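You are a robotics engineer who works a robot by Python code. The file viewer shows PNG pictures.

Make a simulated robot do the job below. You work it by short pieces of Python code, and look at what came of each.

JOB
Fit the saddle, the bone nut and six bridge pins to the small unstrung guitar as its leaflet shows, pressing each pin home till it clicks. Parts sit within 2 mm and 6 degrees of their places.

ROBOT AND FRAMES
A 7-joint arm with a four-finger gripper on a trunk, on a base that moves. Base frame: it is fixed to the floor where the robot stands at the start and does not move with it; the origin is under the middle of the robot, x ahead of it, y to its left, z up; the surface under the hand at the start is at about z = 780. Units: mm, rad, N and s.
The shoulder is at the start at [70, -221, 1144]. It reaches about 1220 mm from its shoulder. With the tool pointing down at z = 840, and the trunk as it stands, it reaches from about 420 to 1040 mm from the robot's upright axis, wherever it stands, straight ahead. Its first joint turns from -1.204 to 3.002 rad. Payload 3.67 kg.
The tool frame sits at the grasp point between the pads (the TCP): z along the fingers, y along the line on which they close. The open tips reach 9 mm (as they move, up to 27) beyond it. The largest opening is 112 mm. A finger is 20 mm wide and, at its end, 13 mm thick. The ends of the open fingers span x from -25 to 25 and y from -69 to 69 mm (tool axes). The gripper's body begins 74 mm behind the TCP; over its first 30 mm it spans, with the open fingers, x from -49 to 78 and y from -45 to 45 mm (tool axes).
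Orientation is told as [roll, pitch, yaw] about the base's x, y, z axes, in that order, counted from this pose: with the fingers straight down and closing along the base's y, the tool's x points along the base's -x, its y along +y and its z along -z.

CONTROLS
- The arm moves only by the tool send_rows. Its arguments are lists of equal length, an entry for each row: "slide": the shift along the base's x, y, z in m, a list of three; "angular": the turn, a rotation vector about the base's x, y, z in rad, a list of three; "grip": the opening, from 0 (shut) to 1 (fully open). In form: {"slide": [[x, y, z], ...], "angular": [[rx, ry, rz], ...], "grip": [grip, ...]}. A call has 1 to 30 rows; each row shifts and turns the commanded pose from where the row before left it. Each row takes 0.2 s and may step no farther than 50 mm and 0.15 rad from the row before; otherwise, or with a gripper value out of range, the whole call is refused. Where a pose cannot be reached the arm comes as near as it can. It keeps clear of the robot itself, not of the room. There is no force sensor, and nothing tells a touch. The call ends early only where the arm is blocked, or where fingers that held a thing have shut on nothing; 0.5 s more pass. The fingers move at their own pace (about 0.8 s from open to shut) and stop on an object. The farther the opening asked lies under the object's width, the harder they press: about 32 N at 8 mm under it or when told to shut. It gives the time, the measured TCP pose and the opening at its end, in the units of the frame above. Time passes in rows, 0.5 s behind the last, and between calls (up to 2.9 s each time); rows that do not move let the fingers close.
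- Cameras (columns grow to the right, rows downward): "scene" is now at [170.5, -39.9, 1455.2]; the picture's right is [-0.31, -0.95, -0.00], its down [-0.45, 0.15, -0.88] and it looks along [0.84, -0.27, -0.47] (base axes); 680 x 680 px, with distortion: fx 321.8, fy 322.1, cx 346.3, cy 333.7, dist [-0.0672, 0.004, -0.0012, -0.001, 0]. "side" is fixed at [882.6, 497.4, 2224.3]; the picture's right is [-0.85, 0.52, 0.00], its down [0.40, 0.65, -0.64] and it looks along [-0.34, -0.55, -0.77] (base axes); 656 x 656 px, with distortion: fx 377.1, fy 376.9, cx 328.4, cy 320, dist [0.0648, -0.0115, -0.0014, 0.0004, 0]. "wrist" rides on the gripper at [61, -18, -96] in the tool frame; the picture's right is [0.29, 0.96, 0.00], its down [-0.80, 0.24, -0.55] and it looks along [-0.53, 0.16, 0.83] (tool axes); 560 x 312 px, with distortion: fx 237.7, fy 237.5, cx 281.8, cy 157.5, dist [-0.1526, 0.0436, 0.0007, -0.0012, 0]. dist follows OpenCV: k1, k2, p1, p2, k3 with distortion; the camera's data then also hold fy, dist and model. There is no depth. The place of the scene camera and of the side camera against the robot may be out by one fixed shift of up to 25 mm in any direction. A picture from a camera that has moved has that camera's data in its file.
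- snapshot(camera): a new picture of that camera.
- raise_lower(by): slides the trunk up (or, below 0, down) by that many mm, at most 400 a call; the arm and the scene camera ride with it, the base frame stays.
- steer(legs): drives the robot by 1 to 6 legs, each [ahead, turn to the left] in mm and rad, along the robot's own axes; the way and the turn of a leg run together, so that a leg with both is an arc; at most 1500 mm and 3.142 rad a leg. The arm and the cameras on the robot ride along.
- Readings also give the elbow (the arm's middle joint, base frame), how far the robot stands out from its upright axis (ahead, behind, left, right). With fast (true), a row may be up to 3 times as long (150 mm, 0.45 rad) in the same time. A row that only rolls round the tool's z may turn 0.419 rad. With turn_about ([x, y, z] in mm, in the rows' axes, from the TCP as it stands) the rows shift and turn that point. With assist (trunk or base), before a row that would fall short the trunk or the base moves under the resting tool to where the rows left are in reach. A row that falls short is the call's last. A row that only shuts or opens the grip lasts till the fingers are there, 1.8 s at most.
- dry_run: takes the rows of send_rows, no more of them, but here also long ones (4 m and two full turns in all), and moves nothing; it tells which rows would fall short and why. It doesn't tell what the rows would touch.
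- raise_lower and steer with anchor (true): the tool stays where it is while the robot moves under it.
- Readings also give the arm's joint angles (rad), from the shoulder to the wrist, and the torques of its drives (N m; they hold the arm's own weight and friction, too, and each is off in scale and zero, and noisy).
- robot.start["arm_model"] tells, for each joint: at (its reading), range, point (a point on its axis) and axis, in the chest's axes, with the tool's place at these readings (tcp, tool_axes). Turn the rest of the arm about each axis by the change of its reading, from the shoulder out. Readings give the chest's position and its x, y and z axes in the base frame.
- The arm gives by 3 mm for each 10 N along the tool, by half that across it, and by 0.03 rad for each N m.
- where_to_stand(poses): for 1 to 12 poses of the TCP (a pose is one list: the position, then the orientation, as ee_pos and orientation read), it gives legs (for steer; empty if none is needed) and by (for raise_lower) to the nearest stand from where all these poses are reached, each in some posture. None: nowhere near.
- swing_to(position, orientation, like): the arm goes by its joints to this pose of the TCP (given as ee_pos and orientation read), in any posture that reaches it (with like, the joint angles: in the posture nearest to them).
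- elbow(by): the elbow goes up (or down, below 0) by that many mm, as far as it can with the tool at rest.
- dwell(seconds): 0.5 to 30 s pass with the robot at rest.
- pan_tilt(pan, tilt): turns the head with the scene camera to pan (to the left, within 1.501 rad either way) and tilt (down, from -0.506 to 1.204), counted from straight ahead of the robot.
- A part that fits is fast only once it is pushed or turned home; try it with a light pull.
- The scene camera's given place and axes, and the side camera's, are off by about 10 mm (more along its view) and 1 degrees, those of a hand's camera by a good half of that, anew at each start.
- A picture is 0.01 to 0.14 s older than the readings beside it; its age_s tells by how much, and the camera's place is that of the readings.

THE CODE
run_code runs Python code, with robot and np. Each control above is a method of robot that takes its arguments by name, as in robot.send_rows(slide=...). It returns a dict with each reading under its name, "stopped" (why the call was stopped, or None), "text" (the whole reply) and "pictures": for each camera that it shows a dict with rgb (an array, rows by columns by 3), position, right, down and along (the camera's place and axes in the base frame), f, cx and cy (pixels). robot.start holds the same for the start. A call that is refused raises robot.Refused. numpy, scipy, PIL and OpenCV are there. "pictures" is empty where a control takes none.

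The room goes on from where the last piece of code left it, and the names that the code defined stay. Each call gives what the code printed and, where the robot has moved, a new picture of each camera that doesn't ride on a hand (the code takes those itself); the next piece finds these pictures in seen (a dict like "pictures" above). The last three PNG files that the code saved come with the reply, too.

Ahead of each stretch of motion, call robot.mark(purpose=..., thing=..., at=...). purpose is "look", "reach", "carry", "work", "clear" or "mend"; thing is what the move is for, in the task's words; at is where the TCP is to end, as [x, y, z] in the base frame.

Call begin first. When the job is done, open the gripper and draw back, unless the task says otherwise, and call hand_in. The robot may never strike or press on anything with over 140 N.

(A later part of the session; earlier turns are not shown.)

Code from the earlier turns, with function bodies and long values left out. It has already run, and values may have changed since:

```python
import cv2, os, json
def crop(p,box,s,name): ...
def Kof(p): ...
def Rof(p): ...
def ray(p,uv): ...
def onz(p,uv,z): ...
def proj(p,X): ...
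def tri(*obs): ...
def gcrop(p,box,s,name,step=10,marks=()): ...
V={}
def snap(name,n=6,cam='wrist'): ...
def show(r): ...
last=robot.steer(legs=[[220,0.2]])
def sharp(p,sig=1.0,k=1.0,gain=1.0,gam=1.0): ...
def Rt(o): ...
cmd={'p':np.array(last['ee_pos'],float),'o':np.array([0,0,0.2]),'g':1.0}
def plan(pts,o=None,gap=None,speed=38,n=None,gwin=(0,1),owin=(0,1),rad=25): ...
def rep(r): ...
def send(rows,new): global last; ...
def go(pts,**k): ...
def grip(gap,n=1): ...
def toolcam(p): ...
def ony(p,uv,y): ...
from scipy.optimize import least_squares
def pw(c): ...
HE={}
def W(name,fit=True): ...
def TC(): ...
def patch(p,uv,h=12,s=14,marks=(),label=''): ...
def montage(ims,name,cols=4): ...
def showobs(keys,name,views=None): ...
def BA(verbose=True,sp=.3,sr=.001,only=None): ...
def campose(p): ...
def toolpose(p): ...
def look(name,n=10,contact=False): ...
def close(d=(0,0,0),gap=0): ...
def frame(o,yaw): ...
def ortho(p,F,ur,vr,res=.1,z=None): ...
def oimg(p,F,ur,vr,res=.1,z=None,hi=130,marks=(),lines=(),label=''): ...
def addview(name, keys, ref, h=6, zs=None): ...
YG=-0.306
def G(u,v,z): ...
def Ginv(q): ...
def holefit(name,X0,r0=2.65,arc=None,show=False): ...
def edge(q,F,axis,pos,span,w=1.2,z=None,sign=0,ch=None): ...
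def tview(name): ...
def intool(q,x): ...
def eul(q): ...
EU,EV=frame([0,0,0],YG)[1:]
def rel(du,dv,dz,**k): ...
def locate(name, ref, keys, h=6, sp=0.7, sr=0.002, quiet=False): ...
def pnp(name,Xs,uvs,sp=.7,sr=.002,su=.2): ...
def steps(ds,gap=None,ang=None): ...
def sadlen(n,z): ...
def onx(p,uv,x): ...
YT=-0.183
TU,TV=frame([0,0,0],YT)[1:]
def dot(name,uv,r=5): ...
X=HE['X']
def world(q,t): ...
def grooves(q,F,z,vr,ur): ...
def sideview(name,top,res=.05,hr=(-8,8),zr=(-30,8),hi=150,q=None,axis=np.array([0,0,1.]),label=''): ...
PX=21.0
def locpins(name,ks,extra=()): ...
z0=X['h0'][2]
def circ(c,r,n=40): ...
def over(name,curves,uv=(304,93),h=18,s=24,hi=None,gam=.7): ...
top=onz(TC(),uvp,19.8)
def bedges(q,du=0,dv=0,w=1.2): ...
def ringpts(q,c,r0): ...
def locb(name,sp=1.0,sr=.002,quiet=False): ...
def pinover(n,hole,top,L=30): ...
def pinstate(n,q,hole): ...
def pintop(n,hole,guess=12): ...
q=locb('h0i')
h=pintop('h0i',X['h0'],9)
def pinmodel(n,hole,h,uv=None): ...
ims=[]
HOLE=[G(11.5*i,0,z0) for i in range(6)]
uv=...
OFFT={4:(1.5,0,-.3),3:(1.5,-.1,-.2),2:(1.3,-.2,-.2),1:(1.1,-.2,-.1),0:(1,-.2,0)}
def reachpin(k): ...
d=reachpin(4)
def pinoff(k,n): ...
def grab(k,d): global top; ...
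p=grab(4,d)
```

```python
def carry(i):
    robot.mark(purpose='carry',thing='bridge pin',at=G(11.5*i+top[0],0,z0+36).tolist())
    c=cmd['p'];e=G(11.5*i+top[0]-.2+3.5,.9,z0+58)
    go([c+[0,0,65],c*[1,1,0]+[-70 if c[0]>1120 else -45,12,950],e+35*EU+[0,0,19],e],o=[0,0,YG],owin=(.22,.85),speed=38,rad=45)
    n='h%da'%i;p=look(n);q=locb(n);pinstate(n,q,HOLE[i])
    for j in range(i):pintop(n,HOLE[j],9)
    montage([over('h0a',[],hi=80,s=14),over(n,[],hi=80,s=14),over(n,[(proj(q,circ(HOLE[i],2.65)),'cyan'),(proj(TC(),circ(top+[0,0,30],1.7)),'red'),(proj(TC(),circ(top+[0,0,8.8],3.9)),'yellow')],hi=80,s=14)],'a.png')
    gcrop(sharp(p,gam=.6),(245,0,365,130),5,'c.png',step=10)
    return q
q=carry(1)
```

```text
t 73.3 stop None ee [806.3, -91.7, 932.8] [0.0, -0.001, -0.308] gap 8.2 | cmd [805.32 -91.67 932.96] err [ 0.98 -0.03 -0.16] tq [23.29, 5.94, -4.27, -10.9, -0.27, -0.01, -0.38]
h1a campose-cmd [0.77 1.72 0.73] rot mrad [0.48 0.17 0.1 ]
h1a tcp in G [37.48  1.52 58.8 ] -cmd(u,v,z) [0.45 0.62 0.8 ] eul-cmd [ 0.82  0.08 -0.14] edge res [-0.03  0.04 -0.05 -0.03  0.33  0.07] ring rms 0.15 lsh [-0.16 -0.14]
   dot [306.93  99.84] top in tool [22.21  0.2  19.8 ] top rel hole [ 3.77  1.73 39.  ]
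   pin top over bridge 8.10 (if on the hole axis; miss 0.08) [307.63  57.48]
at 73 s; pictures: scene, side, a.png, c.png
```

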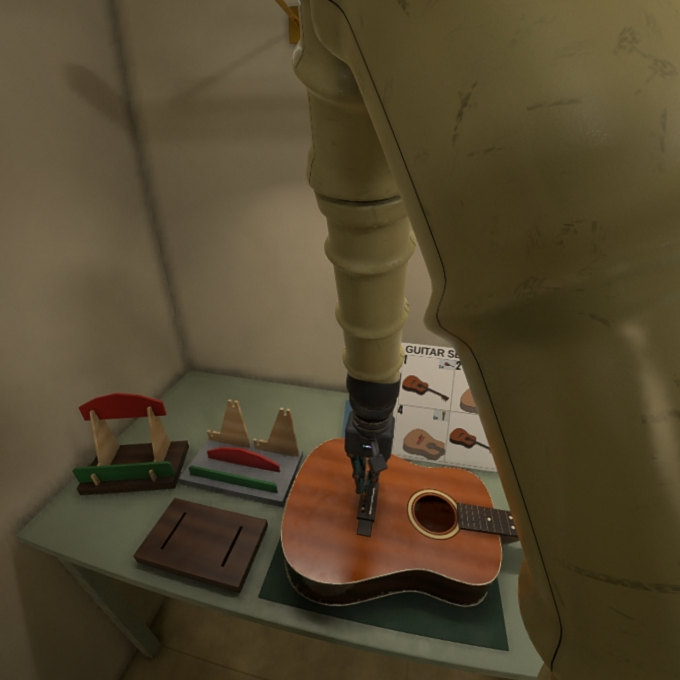

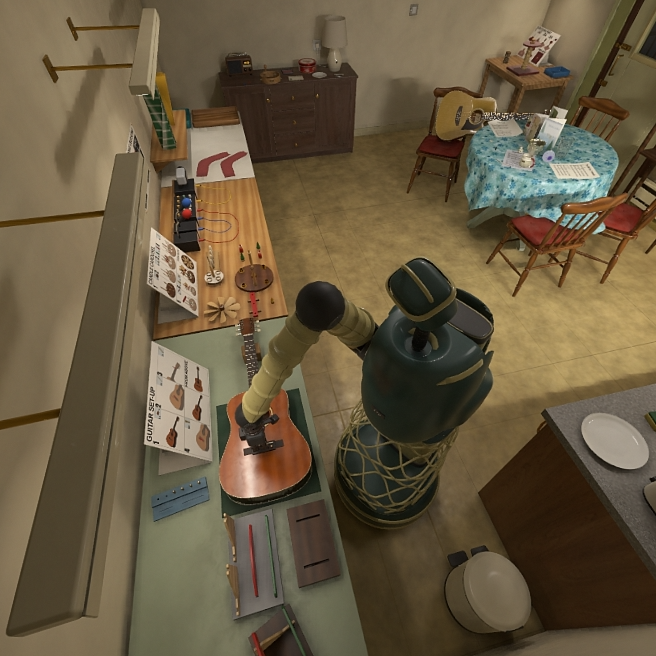

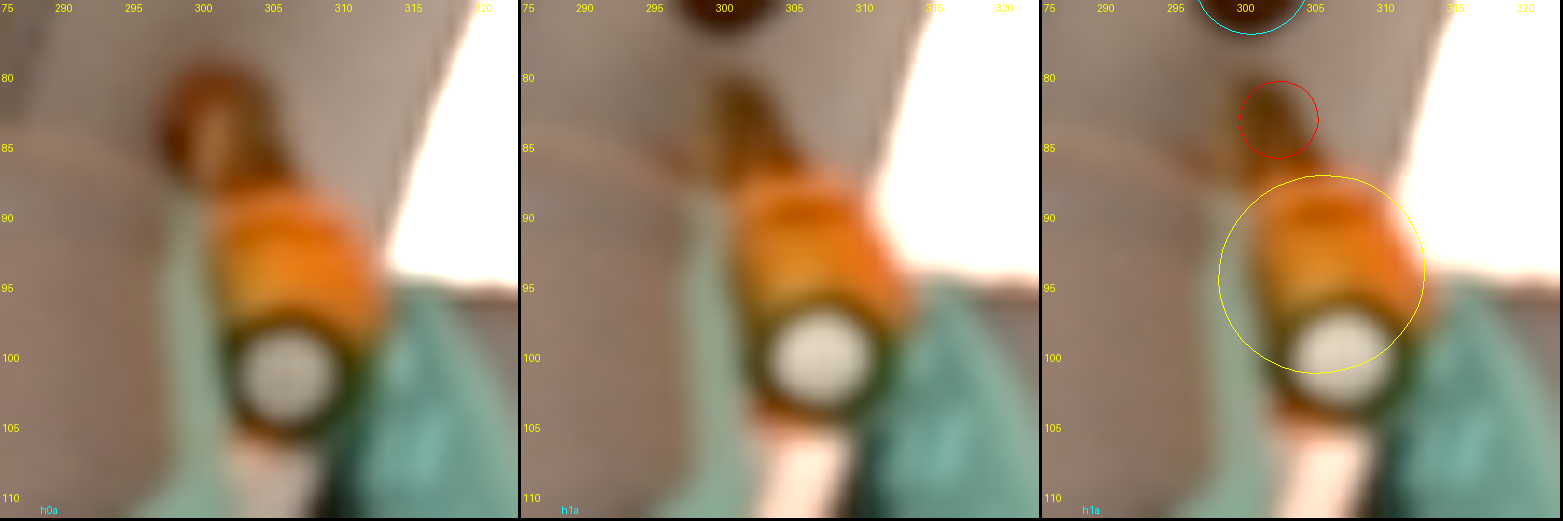

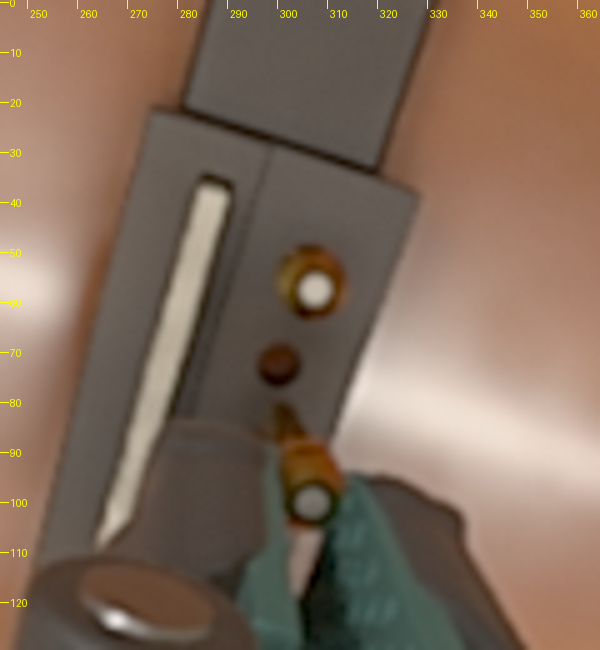

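```python
from scipy.ndimage import gaussian_filter
def tipfit(n,L=30,plot=True):
    f=V[n]['f32'];u0,v0,u1,v1=292,77,311,87;B=f[v0:v1,u0:u1,2]
    S=6;yy,xx=np.mgrid[0:(v1-v0+6)*S,0:(u1-u0+6)*S];uu=u0-3+(xx+.5)/S-.5;vv=v0-3+(yy+.5)/S-.5
    ball=np.array([top[0],-.05,top[2]+4]);ball[0]=top[0]
    Y,Xx=np.mgrid[v0:v1,u0:u1];ok=~((Xx<299.5)&(Y>83.2+(Xx-292)*.25))
    q=W(n)
    for h in HOLE:
        c=proj(q,h)[0];ok&=np.hypot(Xx-c[0],Y-c[1])>5.3
    def mask(x):
        m=np.full(uu.shape,-9.)
        for s in np.linspace(.2,1,17):
            c=ball+s*(np.array([x[0],x[1],top[2]+L])-ball);cc=(c-HE['C'])@HE['RC'];uv=pw(cc)[0];r=(2.35-.65*s)*237.6/cc[2]
            m=np.maximum(m,r-np.hypot(uu-uv[0],vv-uv[1]))
        m=gaussian_filter(np.clip(m*S+.5,0,1),S*.85).reshape(v1-v0+6,S,u1-u0+6,S).mean((1,3));return m[3:-3,3:-3]
    def res(x):
        m=mask(x);a,b=(Xx-301)/10,(Y-82)/5;A=np.stack([1-m,(1-m)*a,(1-m)*b,(1-m)*a*a,m,m*a],-1)[ok];c=np.linalg.lstsq(A,B[ok],rcond=None)[0];return A@c-B[ok]
    s=min((least_squares(res,[top[0],y0],diff_step=None,x_scale=1,jac='3-point') for y0 in(-1.2,0.01,1.2)),key=lambda s:s.cost)
    tip=np.array([*s.x,top[2]+L]);print('tip in tool',tip,'rms',np.std(s.fun))
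    if plot:
        V['_']=dict(V[n],f32=np.repeat(f[...,2:],3,2));cur=[(proj(TC(),circ(tip,1.7)),'red')]
        V['__']=dict(V[n],f32=np.repeat(np.clip((f[...,:1]-f[...,2:])/(f[...,:1]+f[...,2:]+5),0,1)*100,3,2))
        montage([over(n,cur,uv=(302,86),h=11,hi=70,s=20),over('_',cur,uv=(302,86),h=11,hi=45,s=20),over('__',cur,uv=(302,86),h=11,hi=80,s=20,gam=1)],'a.png')
    return tip
tip=tipfit('h1a')
c,r,uv=holefit('h1a',HOLE[1]);print(Ginv(c),r)
```

```text
tip in tool [22.34 -1.14 49.8 ] rms 1.4742490224310811
[11.41 -0.14  0.  ] 2.8214289636839265
at 73 s; pictures: a.png
```

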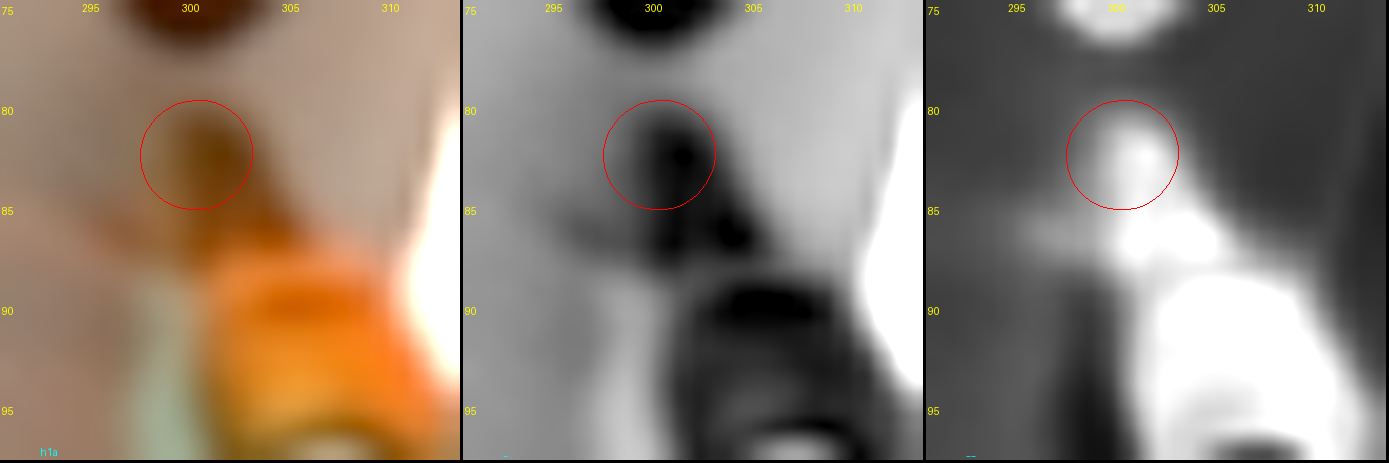

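```python
def tiperr(q,i):
    g=world(q,tip)-HOLE[i];g=np.array([g@EU,g@EV,g[2]]);print('   tip rel hole',g);return g
def approach(i,q):
    g=tiperr(q,i);e=q['tp']-cmd['p'];e=np.array([e@EU,e@EV]);c=-g[:2]+.3*(e-[.3,-.6])
    dz=2-g[2]
    steps([(c[0]*.55,c[1]*.55,dz*.3),(c[0]*.45,c[1]*.45,dz*.45),(0,0,dz*.25)])
    n='h%db'%i;look(n);q=locb(n);g=tiperr(q,i)
    montage([over(n,[],hi=80,s=14),over(n,[(proj(q,circ(HOLE[i],2.65)),'cyan'),(proj(TC(),circ(tip,1.7)),'red')],hi=80,s=14)],'b.png')
    return g
g=approach(1,q)
```

```text
tip rel hole [3.64 0.42 9.  ]
t 74.4 stop None ee [801.8, -91.9, 926.0] [0.0, 0.001, -0.308] gap 8.2 | cmd [801.88 -90.64 925.96] err [-0.08 -1.26  0.04] tq [23.3, 5.14, -3.78, -10.37, -0.11, 0.18, -0.36]
h1b campose-cmd [-0.87 -1.05  0.84] rot mrad [-1.09  3.23  0.49]
h1b tcp in G [33.95  0.32 52.43] -cmd(u,v,z) [ 0.52 -0.53  1.43] eul-cmd [ 0.1   1.57 -0.58] edge res [-0.03  0.03  0.01 -0.03  0.19 -0.09] ring rms 0.09 lsh [-0.08 -0.01]
   tip rel hole [ 0.04 -0.8   2.67]
at 74 s; pictures: scene, side, b.png
```

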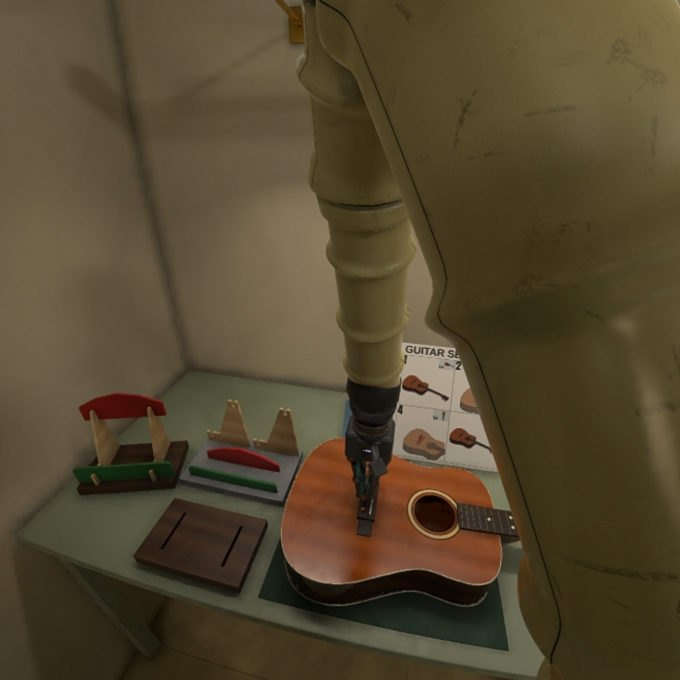

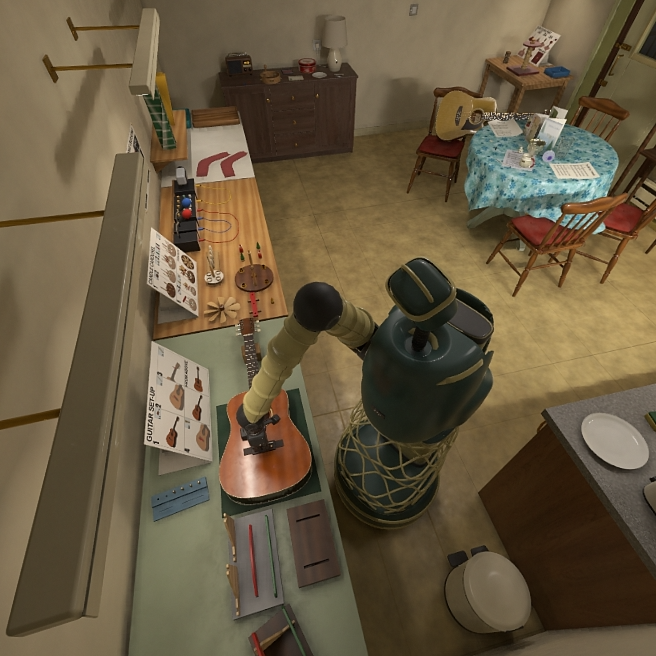

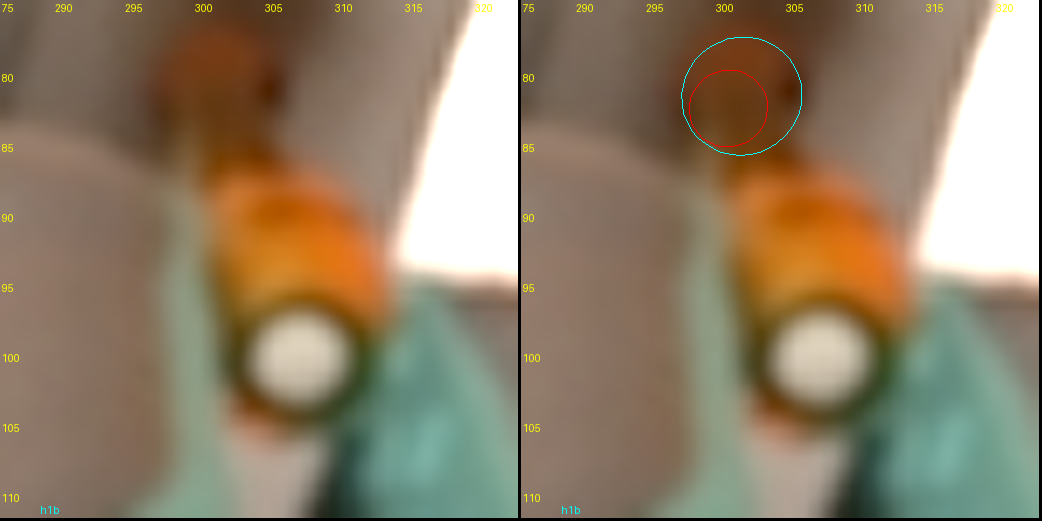

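```python
def insert(i,g):
    c=-g[:2]*.9;dz=-(g[2]+3.8)
    steps([(c[0],c[1],-.8),(0,0,(dz+.8)*.45),(0,0,(dz+.8)*.55)])
    n='h%dc'%i;look(n,contact=True);q=locb(n);t=pinstate(n,q,HOLE[i]);g=tiperr(q,i);ns=[n];ok=False
    if g[2]<-2.6 and np.linalg.norm(t-top)<.5:
        dz=(z0+33.7)-cmd['p'][2];b=world(q,np.array([top[0]+(tip[0]-top[0])*.13,0,23.8]))-HOLE[i];c=-np.array([b@EU,b@EV])*.8
        steps([(c[0]*.4,c[1]*.4,dz*.35),(c[0]*.45,c[1]*.45,dz*.4),(c[0]*.15,c[1]*.15,dz*.25)])
        n='h%dd'%i;look(n,contact=True);q=locb(n);t=pinstate(n,q,HOLE[i]);ns.append(n)
        ok=Ginv(q['tp'])[2]<38.5 and np.linalg.norm(t-top)<.7
    montage([over(n,[(proj(W(n),circ(HOLE[i],2.65)),'cyan')],hi=80,s=12) for n in ns],'a.png');return ok
def press(i):
    robot.mark(purpose='work',thing='bridge pin',at=G(11.5*i+19,3,z0+35).tolist())
    c=Ginv(cmd['p']);du=11.5*i+19-c[0];dv=3.8-c[1];zt=Ginv(W('h%dd'%i)['tp'])[2];up=zt+9.3-(c[2]+2)
    dn=27.2-(zt+9.3)
    steps([(0,0,2),(0,0,0),(0,0,up*.6),(du*.4,dv*.3,up*.4),(du*.6,dv*.7,0),(0,0,0),(0,0,dn*.25),(0,0,dn*.3),(0,0,dn*.27),(0,0,dn*.18)],gap=[0,14,14,14,14,0,0,0,0,0])
    n='h%dh'%i;p=look(n,contact=True);q=locb(n);gcrop(sharp(p,gam=.6),(235,0,365,160),5,'c.png',step=10)
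    return Ginv(q['tp'])[2]
ok=insert(1,g);print(ok)
if ok: print('pressed to',press(1))
```

```text
t 75.3 stop None ee [803.6, -90.3, 919.0] [0.0, 0.001, -0.308] gap 8.2 | cmd [802.06 -89.94 919.49] err [ 1.54 -0.36 -0.49] tq [24.01, 4.75, -3.82, -9.42, -0.14, 0.1, -0.37]
h1c campose-cmd [ 0.44 -1.42  0.7 ] rot mrad [-1.02  3.28  0.81]
h1c tcp in G [33.93  0.52 45.9 ] -cmd(u,v,z) [ 0.53 -1.05  1.36] eul-cmd [-0.91  2.33 -1.06] edge res [-0.02  0.01  0.01 -0.03  0.18 -0.11] ring rms 0.12 lsh [0.06 0.14]
   dot [306.91  99.86] top in tool [22.2   0.19 19.8 ] top rel hole [ 0.19  0.71 26.15]
   tip rel hole [-0.02 -0.65 -3.85]
t 76.2 stop None ee [802.0, -91.1, 910.9] [0.001, 0.0, -0.305] gap 8.2 | cmd [801.84 -90.3  908.66] err [ 0.16 -0.8   2.24] tq [22.63, 4.17, -3.03, -6.65, -0.21, -0.33, -0.37]
h1d campose-cmd [ 0.98 -0.09  2.18] rot mrad [ 0.32  0.97 -0.22]
h1d tcp in G [33.57  0.48 36.22] -cmd(u,v,z) [ 0.28 -0.67  2.52] eul-cmd [ 0.31  2.42 -0.67] edge res [-0.03  0.01  0.02 -0.05  0.13 -0.08] ring rms 0.06 lsh [ 0.08 -0.11]
   dot [307.04  99.81] top in tool [22.24  0.24 19.8 ] top rel hole [-0.21  0.75 16.48]
True
t 79.1 stop None ee [802.0, -88.4, 909.2] [0.0, 0.008, -0.304] gap 0.0 | cmd [799.97 -86.94 902.16] err [ 2.03 -1.46  7.04] tq [18.68, 3.33, -2.89, -6.32, -0.14, 0.58, -0.32]
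h1h campose-cmd [-0.33 -1.82  7.1 ] rot mrad [-0.29  7.01 -0.4 ]
h1h tcp in G [31.31  2.86 34.93] -cmd(u,v,z) [ 0.81 -0.94  7.73] eul-cmd [0.24 6.12 0.48] edge res [-0.01  0.01 -0.02 -0.07  0.33  0.02] ring rms 0.13 lsh [-0.12  0.1 ]
pressed to 34.932856811783836
at 79 s; pictures: scene, side, a.png, c.png
```

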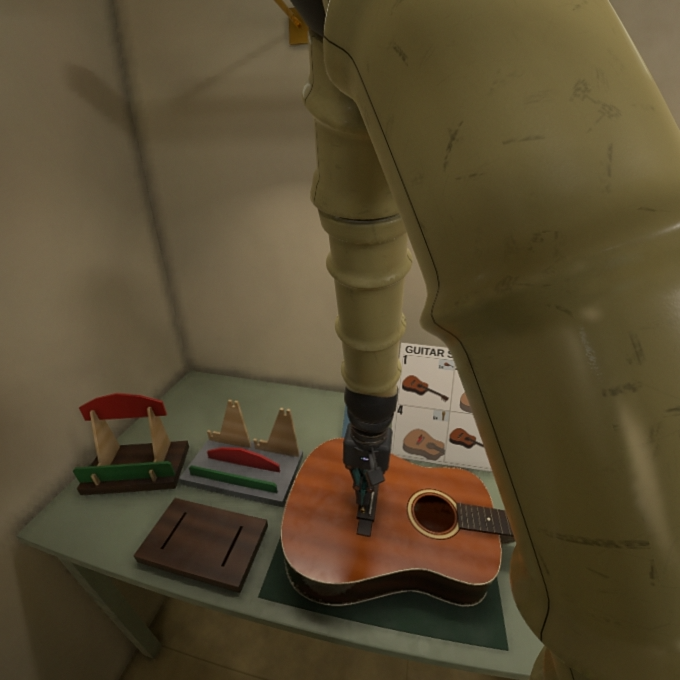

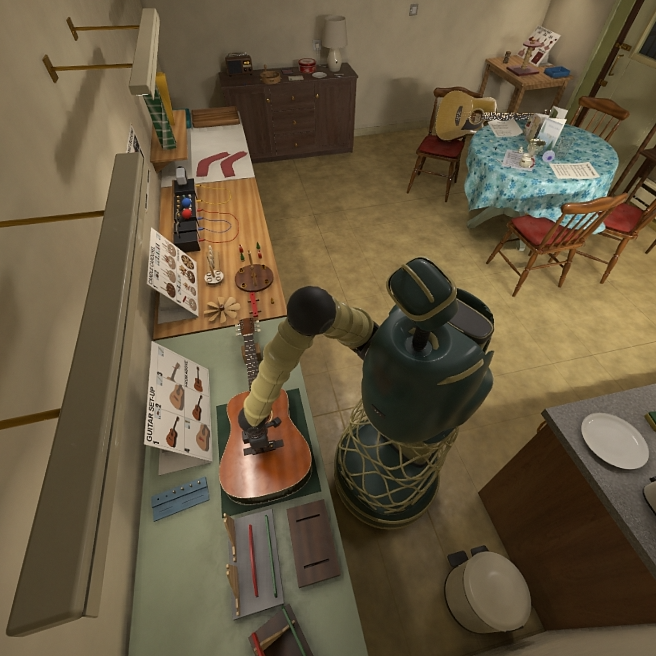

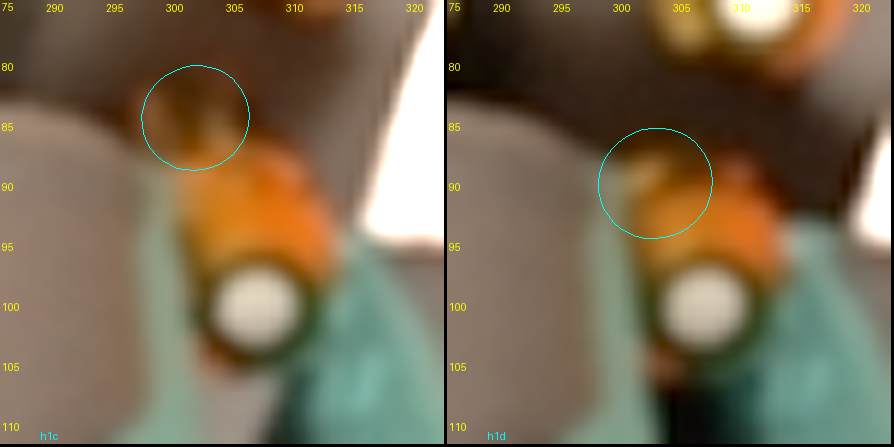

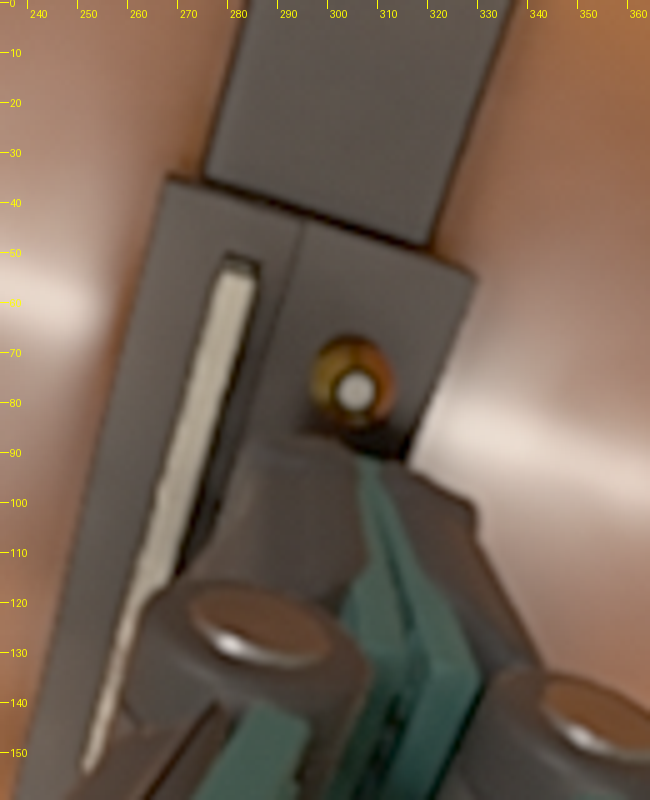

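```python
OFFT={3:(1.4,-1.9,-.2),2:(1.3,-1.7,-.2),1:(1.1,-1.5,-.1),0:(1,-1.3,0)}
d=reachpin(3);print(d)
```

```text
t 82.6 stop None ee [1143.1, -149.7, 833.5] [0.0, -0.001, -0.188] gap 20.0 | cmd [1142.24 -148.84  833.05] err [ 0.86 -0.86  0.45] tq [38.0, -4.86, -5.02, -16.91, -0.16, 0.22, -0.39]
q3a campose-cmd [ 0.63 -0.47  0.05] rot mrad [-1.2   1.52 -2.41]
q3a tcp [1143.33 -150.19  832.5 ] -cmd [ 1.09 -1.35 -0.55] eul-cmd [-0.77  0.12 -3.91] res px [0.13 0.12]
pin top in tool [20.59 -0.55 19.65]
[ 0.32 -0.52  0.35]
at 83 s; pictures: scene, side, a.png
```

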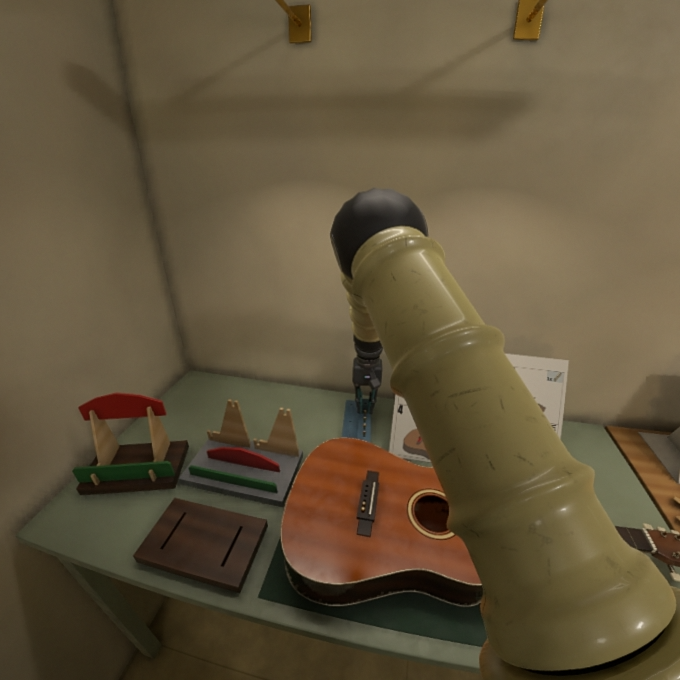

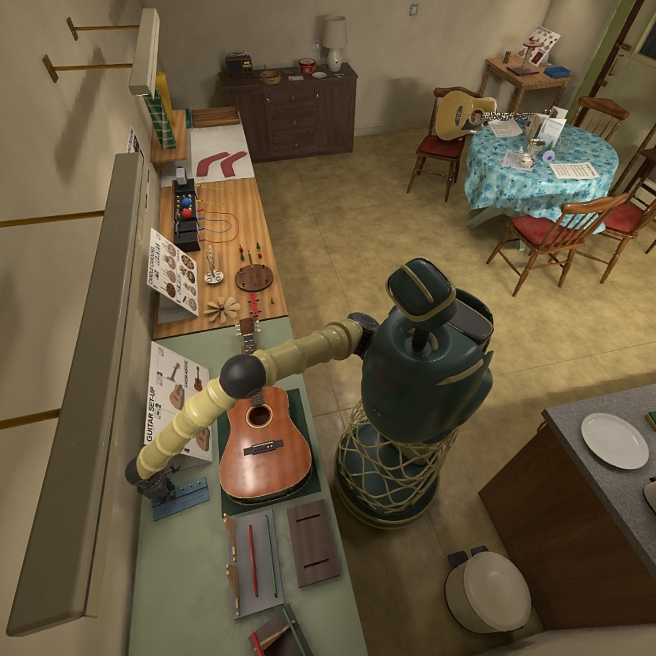

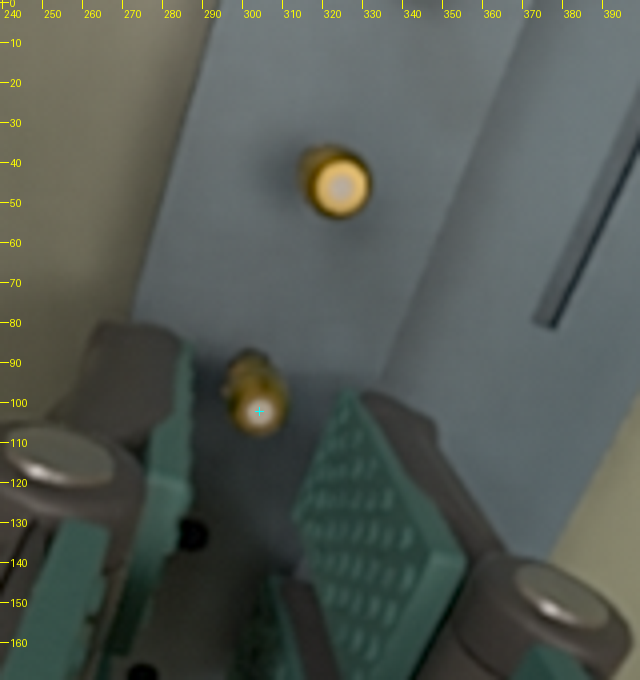

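```python
p=grab(3,d)
if 7.6<last['finger_gap']<8.7 and 19<top[0]<23:
    q=carry(2);os.replace('a.png','b.png');tip=tipfit('h2a');print(Ginv(holefit('h2a',HOLE[2])[0]))
```

```text
t 83.1 stop None ee [1143.3, -149.9, 833.2] [0.0, -0.001, -0.188] gap 8.3 | cmd [1142.24 -148.84  833.05] err [ 1.06 -1.06  0.15] tq [37.92, -4.18, -4.92, -16.77, -0.18, 0.17, -0.37]
q3b campose-cmd [ 0.83 -0.73 -0.25] rot mrad [-0.9   1.58 -2.32]
held top [19.51 -1.25 19.8 ]
t 86.5 stop None ee [813.9, -95.4, 933.3] [-0.001, 0.001, -0.303] gap 8.3 | cmd [813.69 -94.32 932.96] err [ 0.21 -1.08  0.34] tq [23.32, 5.44, -4.14, -10.97, -0.25, 0.07, -0.35]
h2a campose-cmd [ 0.42 -0.44  0.58] rot mrad [-3.09  4.17  2.28]
h2a tcp in G [45.63  0.32 58.28] -cmd(u,v,z) [-0.18 -0.58  0.28] eul-cmd [-0.89  1.66  1.9 ] edge res [-0.05  0.06 -0.05 -0.01  0.17  0.02] ring rms 0.10 lsh [-0.15 -0.11]
   dot [299.67 104.18] top in tool [18.99 -2.53 19.8 ] top rel hole [ 3.62 -2.27 38.51]
   pin top over bridge 7.92 (if on the hole axis; miss 0.00) [314.72  44.53]
   pin top over bridge 9.33 (if on the hole axis; miss 0.04) [308.36  64.31]
tip in tool [23.68 -2.96 49.8 ] rms 1.4660028782072427
[22.87 -0.19  0.  ]
at 87 s; pictures: scene, side, b.png, c.png, a.png
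```

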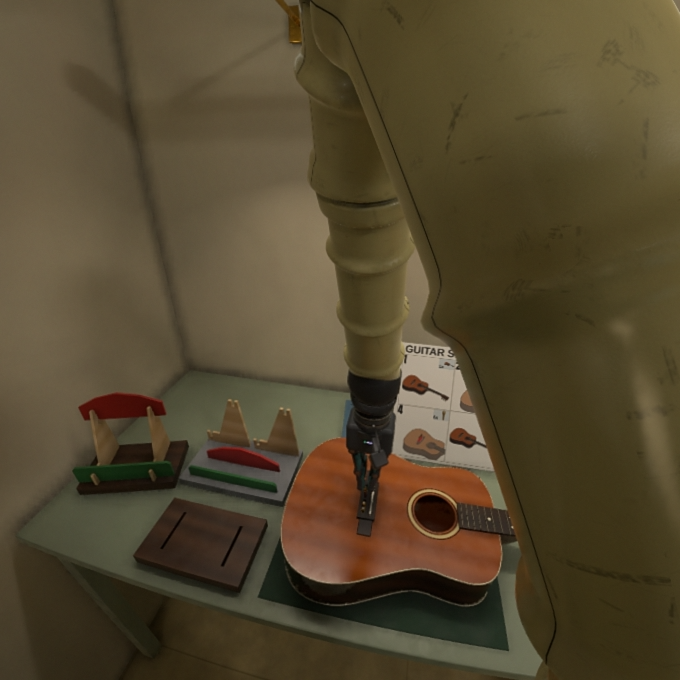

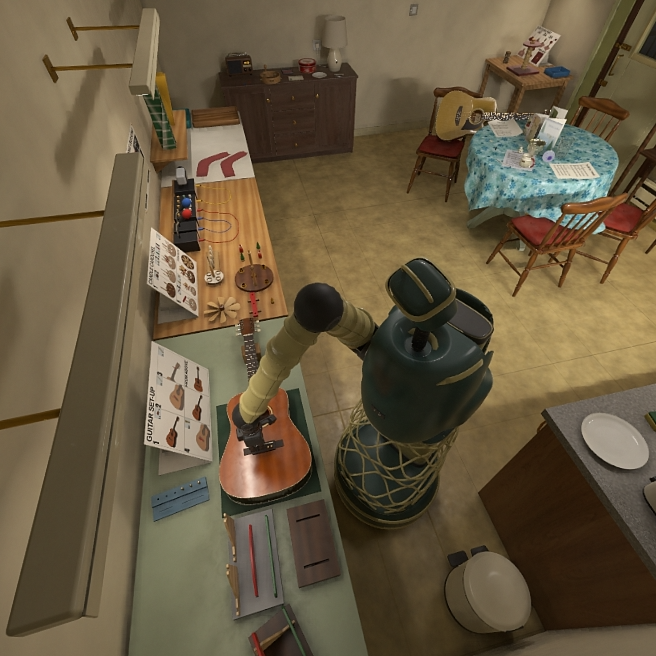

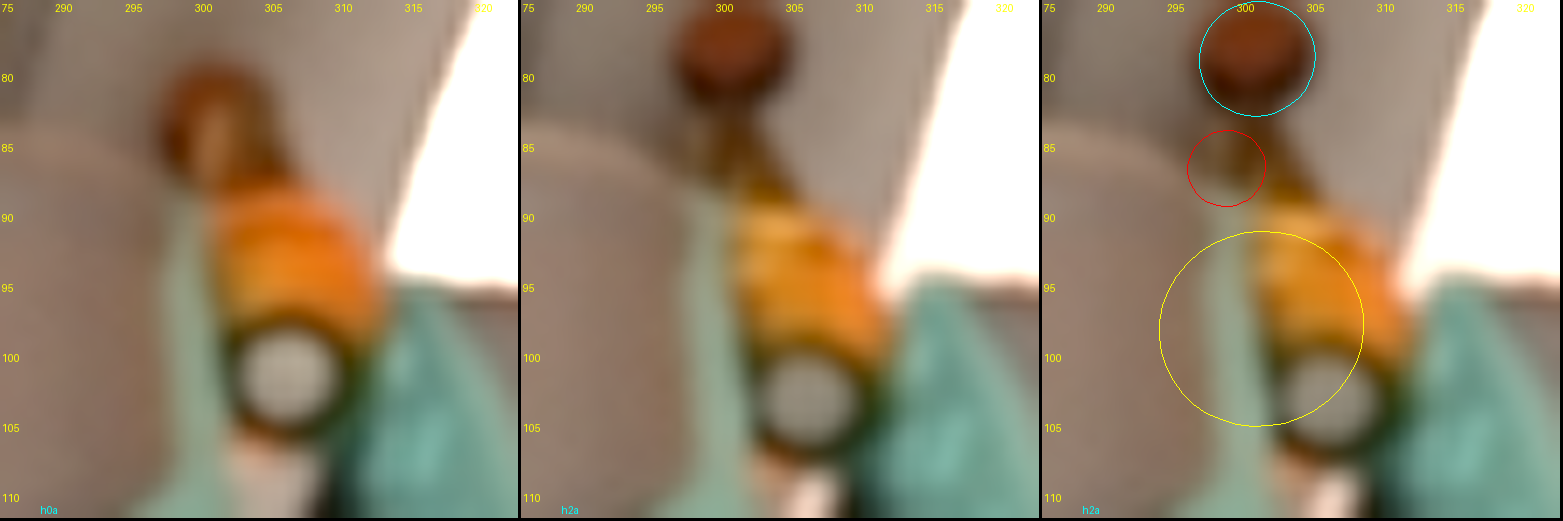

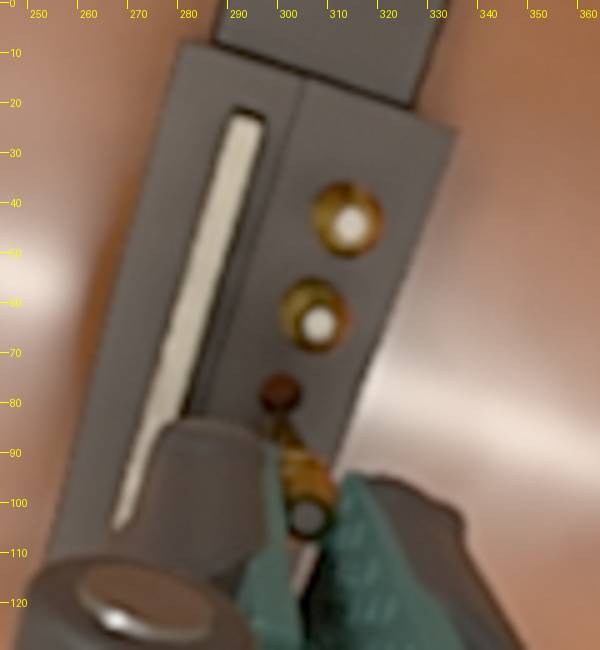

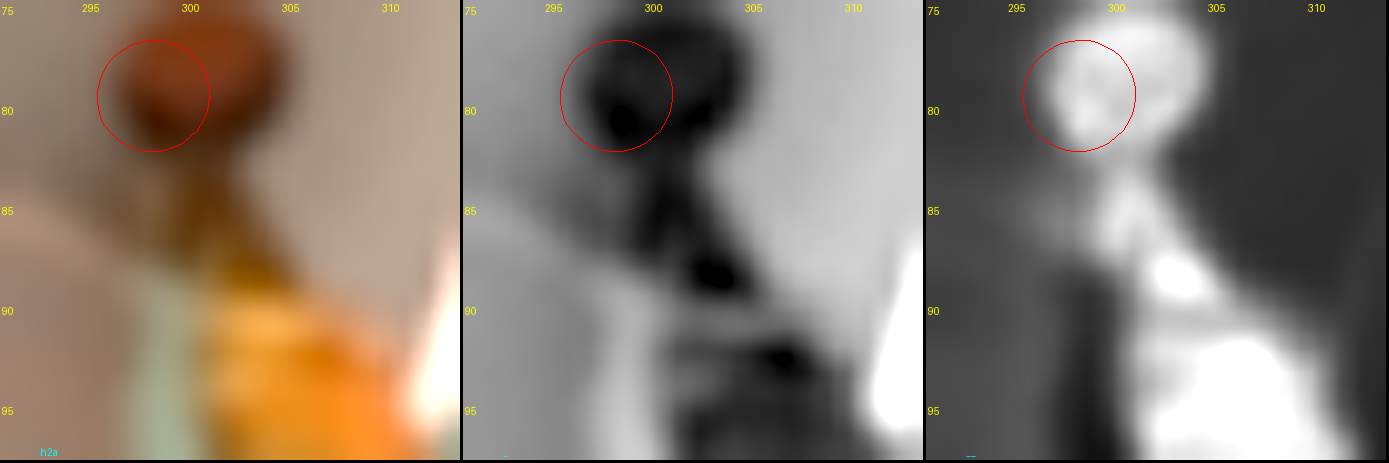

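```python
def dot(name,uv,r=4):
    b=V[name]['f32'][...,2].astype(np.float32);S=8;u0,v0=int(round(uv[0]))-12,int(round(uv[1]))-12
    w_=np.pad(b,20,mode='edge')[v0+20:v0+45,u0+20:u0+45];w_=cv2.resize(w_,None,fx=S,fy=S,interpolation=cv2.INTER_CUBIC)
    yy,xx=np.mgrid[-40:41,-40:41];rr=np.hypot(xx,yy)/S;k1=(rr<2.8)*1.;k2=((rr>3.3)&(rr<4.7))*1.
    m=cv2.filter2D(w_,-1,(k1/k1.sum()-k2/k2.sum()).astype(np.float32))
    Y,Xx=np.mgrid[:25*S,:25*S];U=u0+(Xx+.5)/S-.5;Vv=v0+(Y+.5)/S-.5;m[np.hypot(U-uv[0],Vv-uv[1])>r+.5]=-1e3
    wt=np.clip(m-.93*m.max(),0,None);return float((wt*U).sum()/wt.sum()),float((wt*Vv).sum()/wt.sum())
print([dot(n,(305.5,102)) for n in('h0a','h1a','q3b','h2a')])
top=onz(TC(),dot('h2a',(305.5,102)),19.8);print(top)
def rightedge(n,v):
    r=cv2.resize(V[n]['f32'][v:v+1,299:310,2].astype(np.float32),None,fx=10,fy=1,interpolation=cv2.INTER_CUBIC)[0];d=np.gradient(r);w_=np.clip(d-.6*d.max(),0,None);return 299+((w_*np.arange(len(r))).sum()/w_.sum()+.5)/10-.5
def modeledge(top,tip,v):
    ball=np.array([top[0],-.05,23.8]);best=-1
    for s in np.linspace(.2,1,41):
        cc=(ball+s*(tip-ball)-HE['C'])@HE['RC'];uv=pw(cc)[0];r=(2.35-.65*s)*237.6/cc[2]
        if abs(v-uv[1])<r:best=max(best,uv[0]+np.sqrt(r*r-(v-uv[1])**2))
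    return best
print('pin 2',[(round(rightedge('h1a',v),2),round(modeledge([22.2],np.array([22.34,-1.14,49.8]),v),2)) for v in(82,83,84,85,86)])
for y in(-1.6,-1.2,-.8): print(y,[(round(rightedge('h2a',v),2),round(modeledge(top,np.array([top[0]+.1,y,49.8]),v),2)) for v in(84,85,86,87,88)])
montage([over('h2a',[(proj(TC(),circ([top[0]+dx,-1.2,49.8],1.7)),'red'),(proj(TC(),circ([top[0]+dx*.3,-.3,28.6],3.9)),'yellow')],uv=(303,90),h=16,hi=70,s=15) for dx in(.1,1.1)]+[over('q3b',[],uv=(303,90),h=16,s=15)],'a.png')
```

```text
[(306.1820870085149, 101.26853495956583), (306.9326348770018, 99.97118861524298), (306.1278489302527, 102.9077306818459), (306.1684801765722, 102.93630569153507)]
[20.56  0.37 19.8 ]
pin 2 [(np.float64(303.9), np.float64(303.39)), (np.float64(304.4), np.float64(303.9)), (np.float64(304.85), np.float64(304.4)), (np.float64(305.44), np.float64(304.91)), (np.float64(305.78), np.float64(305.41))]
-1.6 [(np.float64(303.19), np.float64(301.61)), (np.float64(303.57), np.float64(302.13)), (np.float64(304.36), np.float64(302.65)), (np.float64(304.87), np.float64(303.17)), (np.float64(305.4), np.float64(303.7))]
-1.2 [(np.float64(303.19), np.float64(302.12)), (np.float64(303.57), np.float64(302.6)), (np.float64(304.36), np.float64(303.09)), (np.float64(304.87), np.float64(303.57)), (np.float64(305.4), np.float64(304.06))]
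-0.8 [(np.float64(303.19), np.float64(302.64)), (np.float64(303.57), np.float64(303.09)), (np.float64(304.36), np.float64(303.53)), (np.float64(304.87), np.float64(303.98)), (np.float64(305.4), np.float64(304.43))]
at 87 s; pictures: a.png
```

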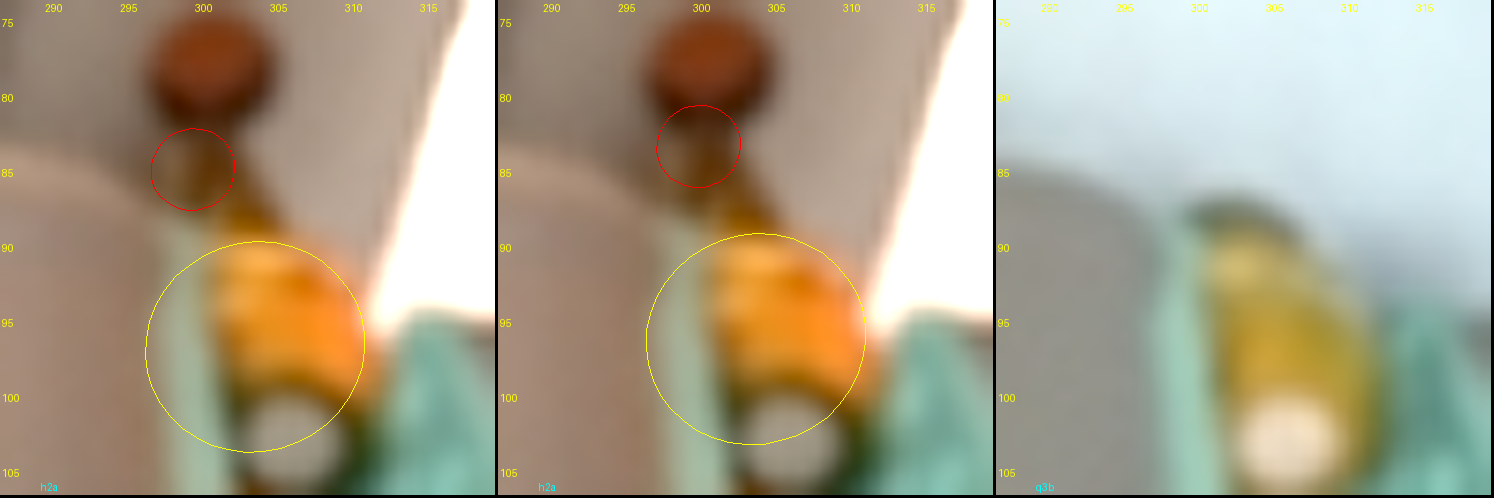

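```python
HOLE=[G(11.5*i-.1,-.15,z0) for i in range(6)]
tip=np.array([20.6,-.9,49.8]);q=W('h2a')
def seat(i,q):
    g=approach(i,q)
    if np.abs(g[:2]).max()>1.4: print('too far off');return
    ok=insert(i,g);print('entered',ok)
    if ok: print('pressed to',press(i))
seat(2,q)
```

```text
tip rel hole [ 2.05 -0.52  8.51]
t 87.3 stop None ee [810.9, -94.3, 926.9] [-0.003, 0.003, -0.307] gap 8.3 | cmd [811.76 -93.16 926.45] err [-0.86 -1.14  0.45] tq [24.11, 4.85, -4.07, -10.24, -0.16, 0.07, -0.38]
h2b campose-cmd [-0.87 -1.13  0.87] rot mrad [-3.06  4.52  1.86]
h2b tcp in G [43.52  0.53 53.08] -cmd(u,v,z) [-0.09 -0.89  1.59] eul-cmd [-1.7   2.05  1.89] edge res [-0.03  0.06 -0.04 -0.01  0.16  0.02] ring rms 0.17 lsh [-0.2  -0.07]
   tip rel hole [-0.08 -0.35  3.33]
t 88.4 stop None ee [813.3, -93.2, 919.9] [-0.003, 0.005, -0.307] gap 8.3 | cmd [811.92 -92.88 919.32] err [ 1.38 -0.32  0.58] tq [23.71, 4.6, -4.67, -9.99, -0.26, 0.19, -0.39]
h2c campose-cmd [1.64 0.39 0.58] rot mrad [-2.27  4.84  2.15]
h2c tcp in G [44.02  1.21 45.25] -cmd(u,v,z) [ 0.34 -0.53  0.88] eul-cmd [-2.24  3.38  1.83] edge res [-0.03  0.05 -0.03 -0.03  0.25  0.03] ring rms 0.09 lsh [-0.25  0.07]
   dot [306.18 102.97] top in tool [20.55  0.39 19.8 ] top rel hole [ 0.51  1.66 25.51]
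   tip rel hole [ 0.36  0.31 -4.48]
t 89.3 stop None ee [811.8, -94.7, 909.8] [-0.003, 0.003, -0.307] gap 8.3 | cmd [811.25 -93.73 908.66] err [ 0.55 -0.97  1.14] tq [22.33, 3.9, -3.44, -6.85, -0.26, -0.25, -0.43]
h2d campose-cmd [ 1.38 -0.68  1.65] rot mrad [0.03 2.96 1.49]
h2d tcp in G [44.02  0.63 36.36] -cmd(u,v,z) [ 0.72 -0.09  2.66] eul-cmd [-2.68  2.05  0.97] edge res [-0.04  0.05 -0.01 -0.01  0.17 -0.03] ring rms 0.13 lsh [-0.06  0.1 ]
   dot [306.14 103.08] top in tool [20.49  0.38 19.8 ] top rel hole [ 0.6   1.09 16.6 ]
entered True
t 92.3 stop None ee [811.3, -90.5, 909.9] [-0.001, 0.006, -0.306] gap 0.0 | cmd [810.93 -90.4  902.16] err [ 0.37 -0.1   7.74] tq [17.76, 4.71, -3.19, -5.85, -0.17, 0.51, -0.37]
h2h campose-cmd [ 0.85 -1.54  5.99] rot mrad [-2.87  5.54  2.21]
h2h tcp in G [42.56  3.25 34.85] -cmd(u,v,z) [ 0.56 -0.55  7.65] eul-cmd [-2.26  4.96  1.88] edge res [-0.03  0.05 -0.07 -0.03  0.23  0.23] ring rms 0.06 lsh [-0.29 -0.07]
pressed to 34.85446833901369
at 92 s; pictures: scene, side, b.png, a.png, c.png
```

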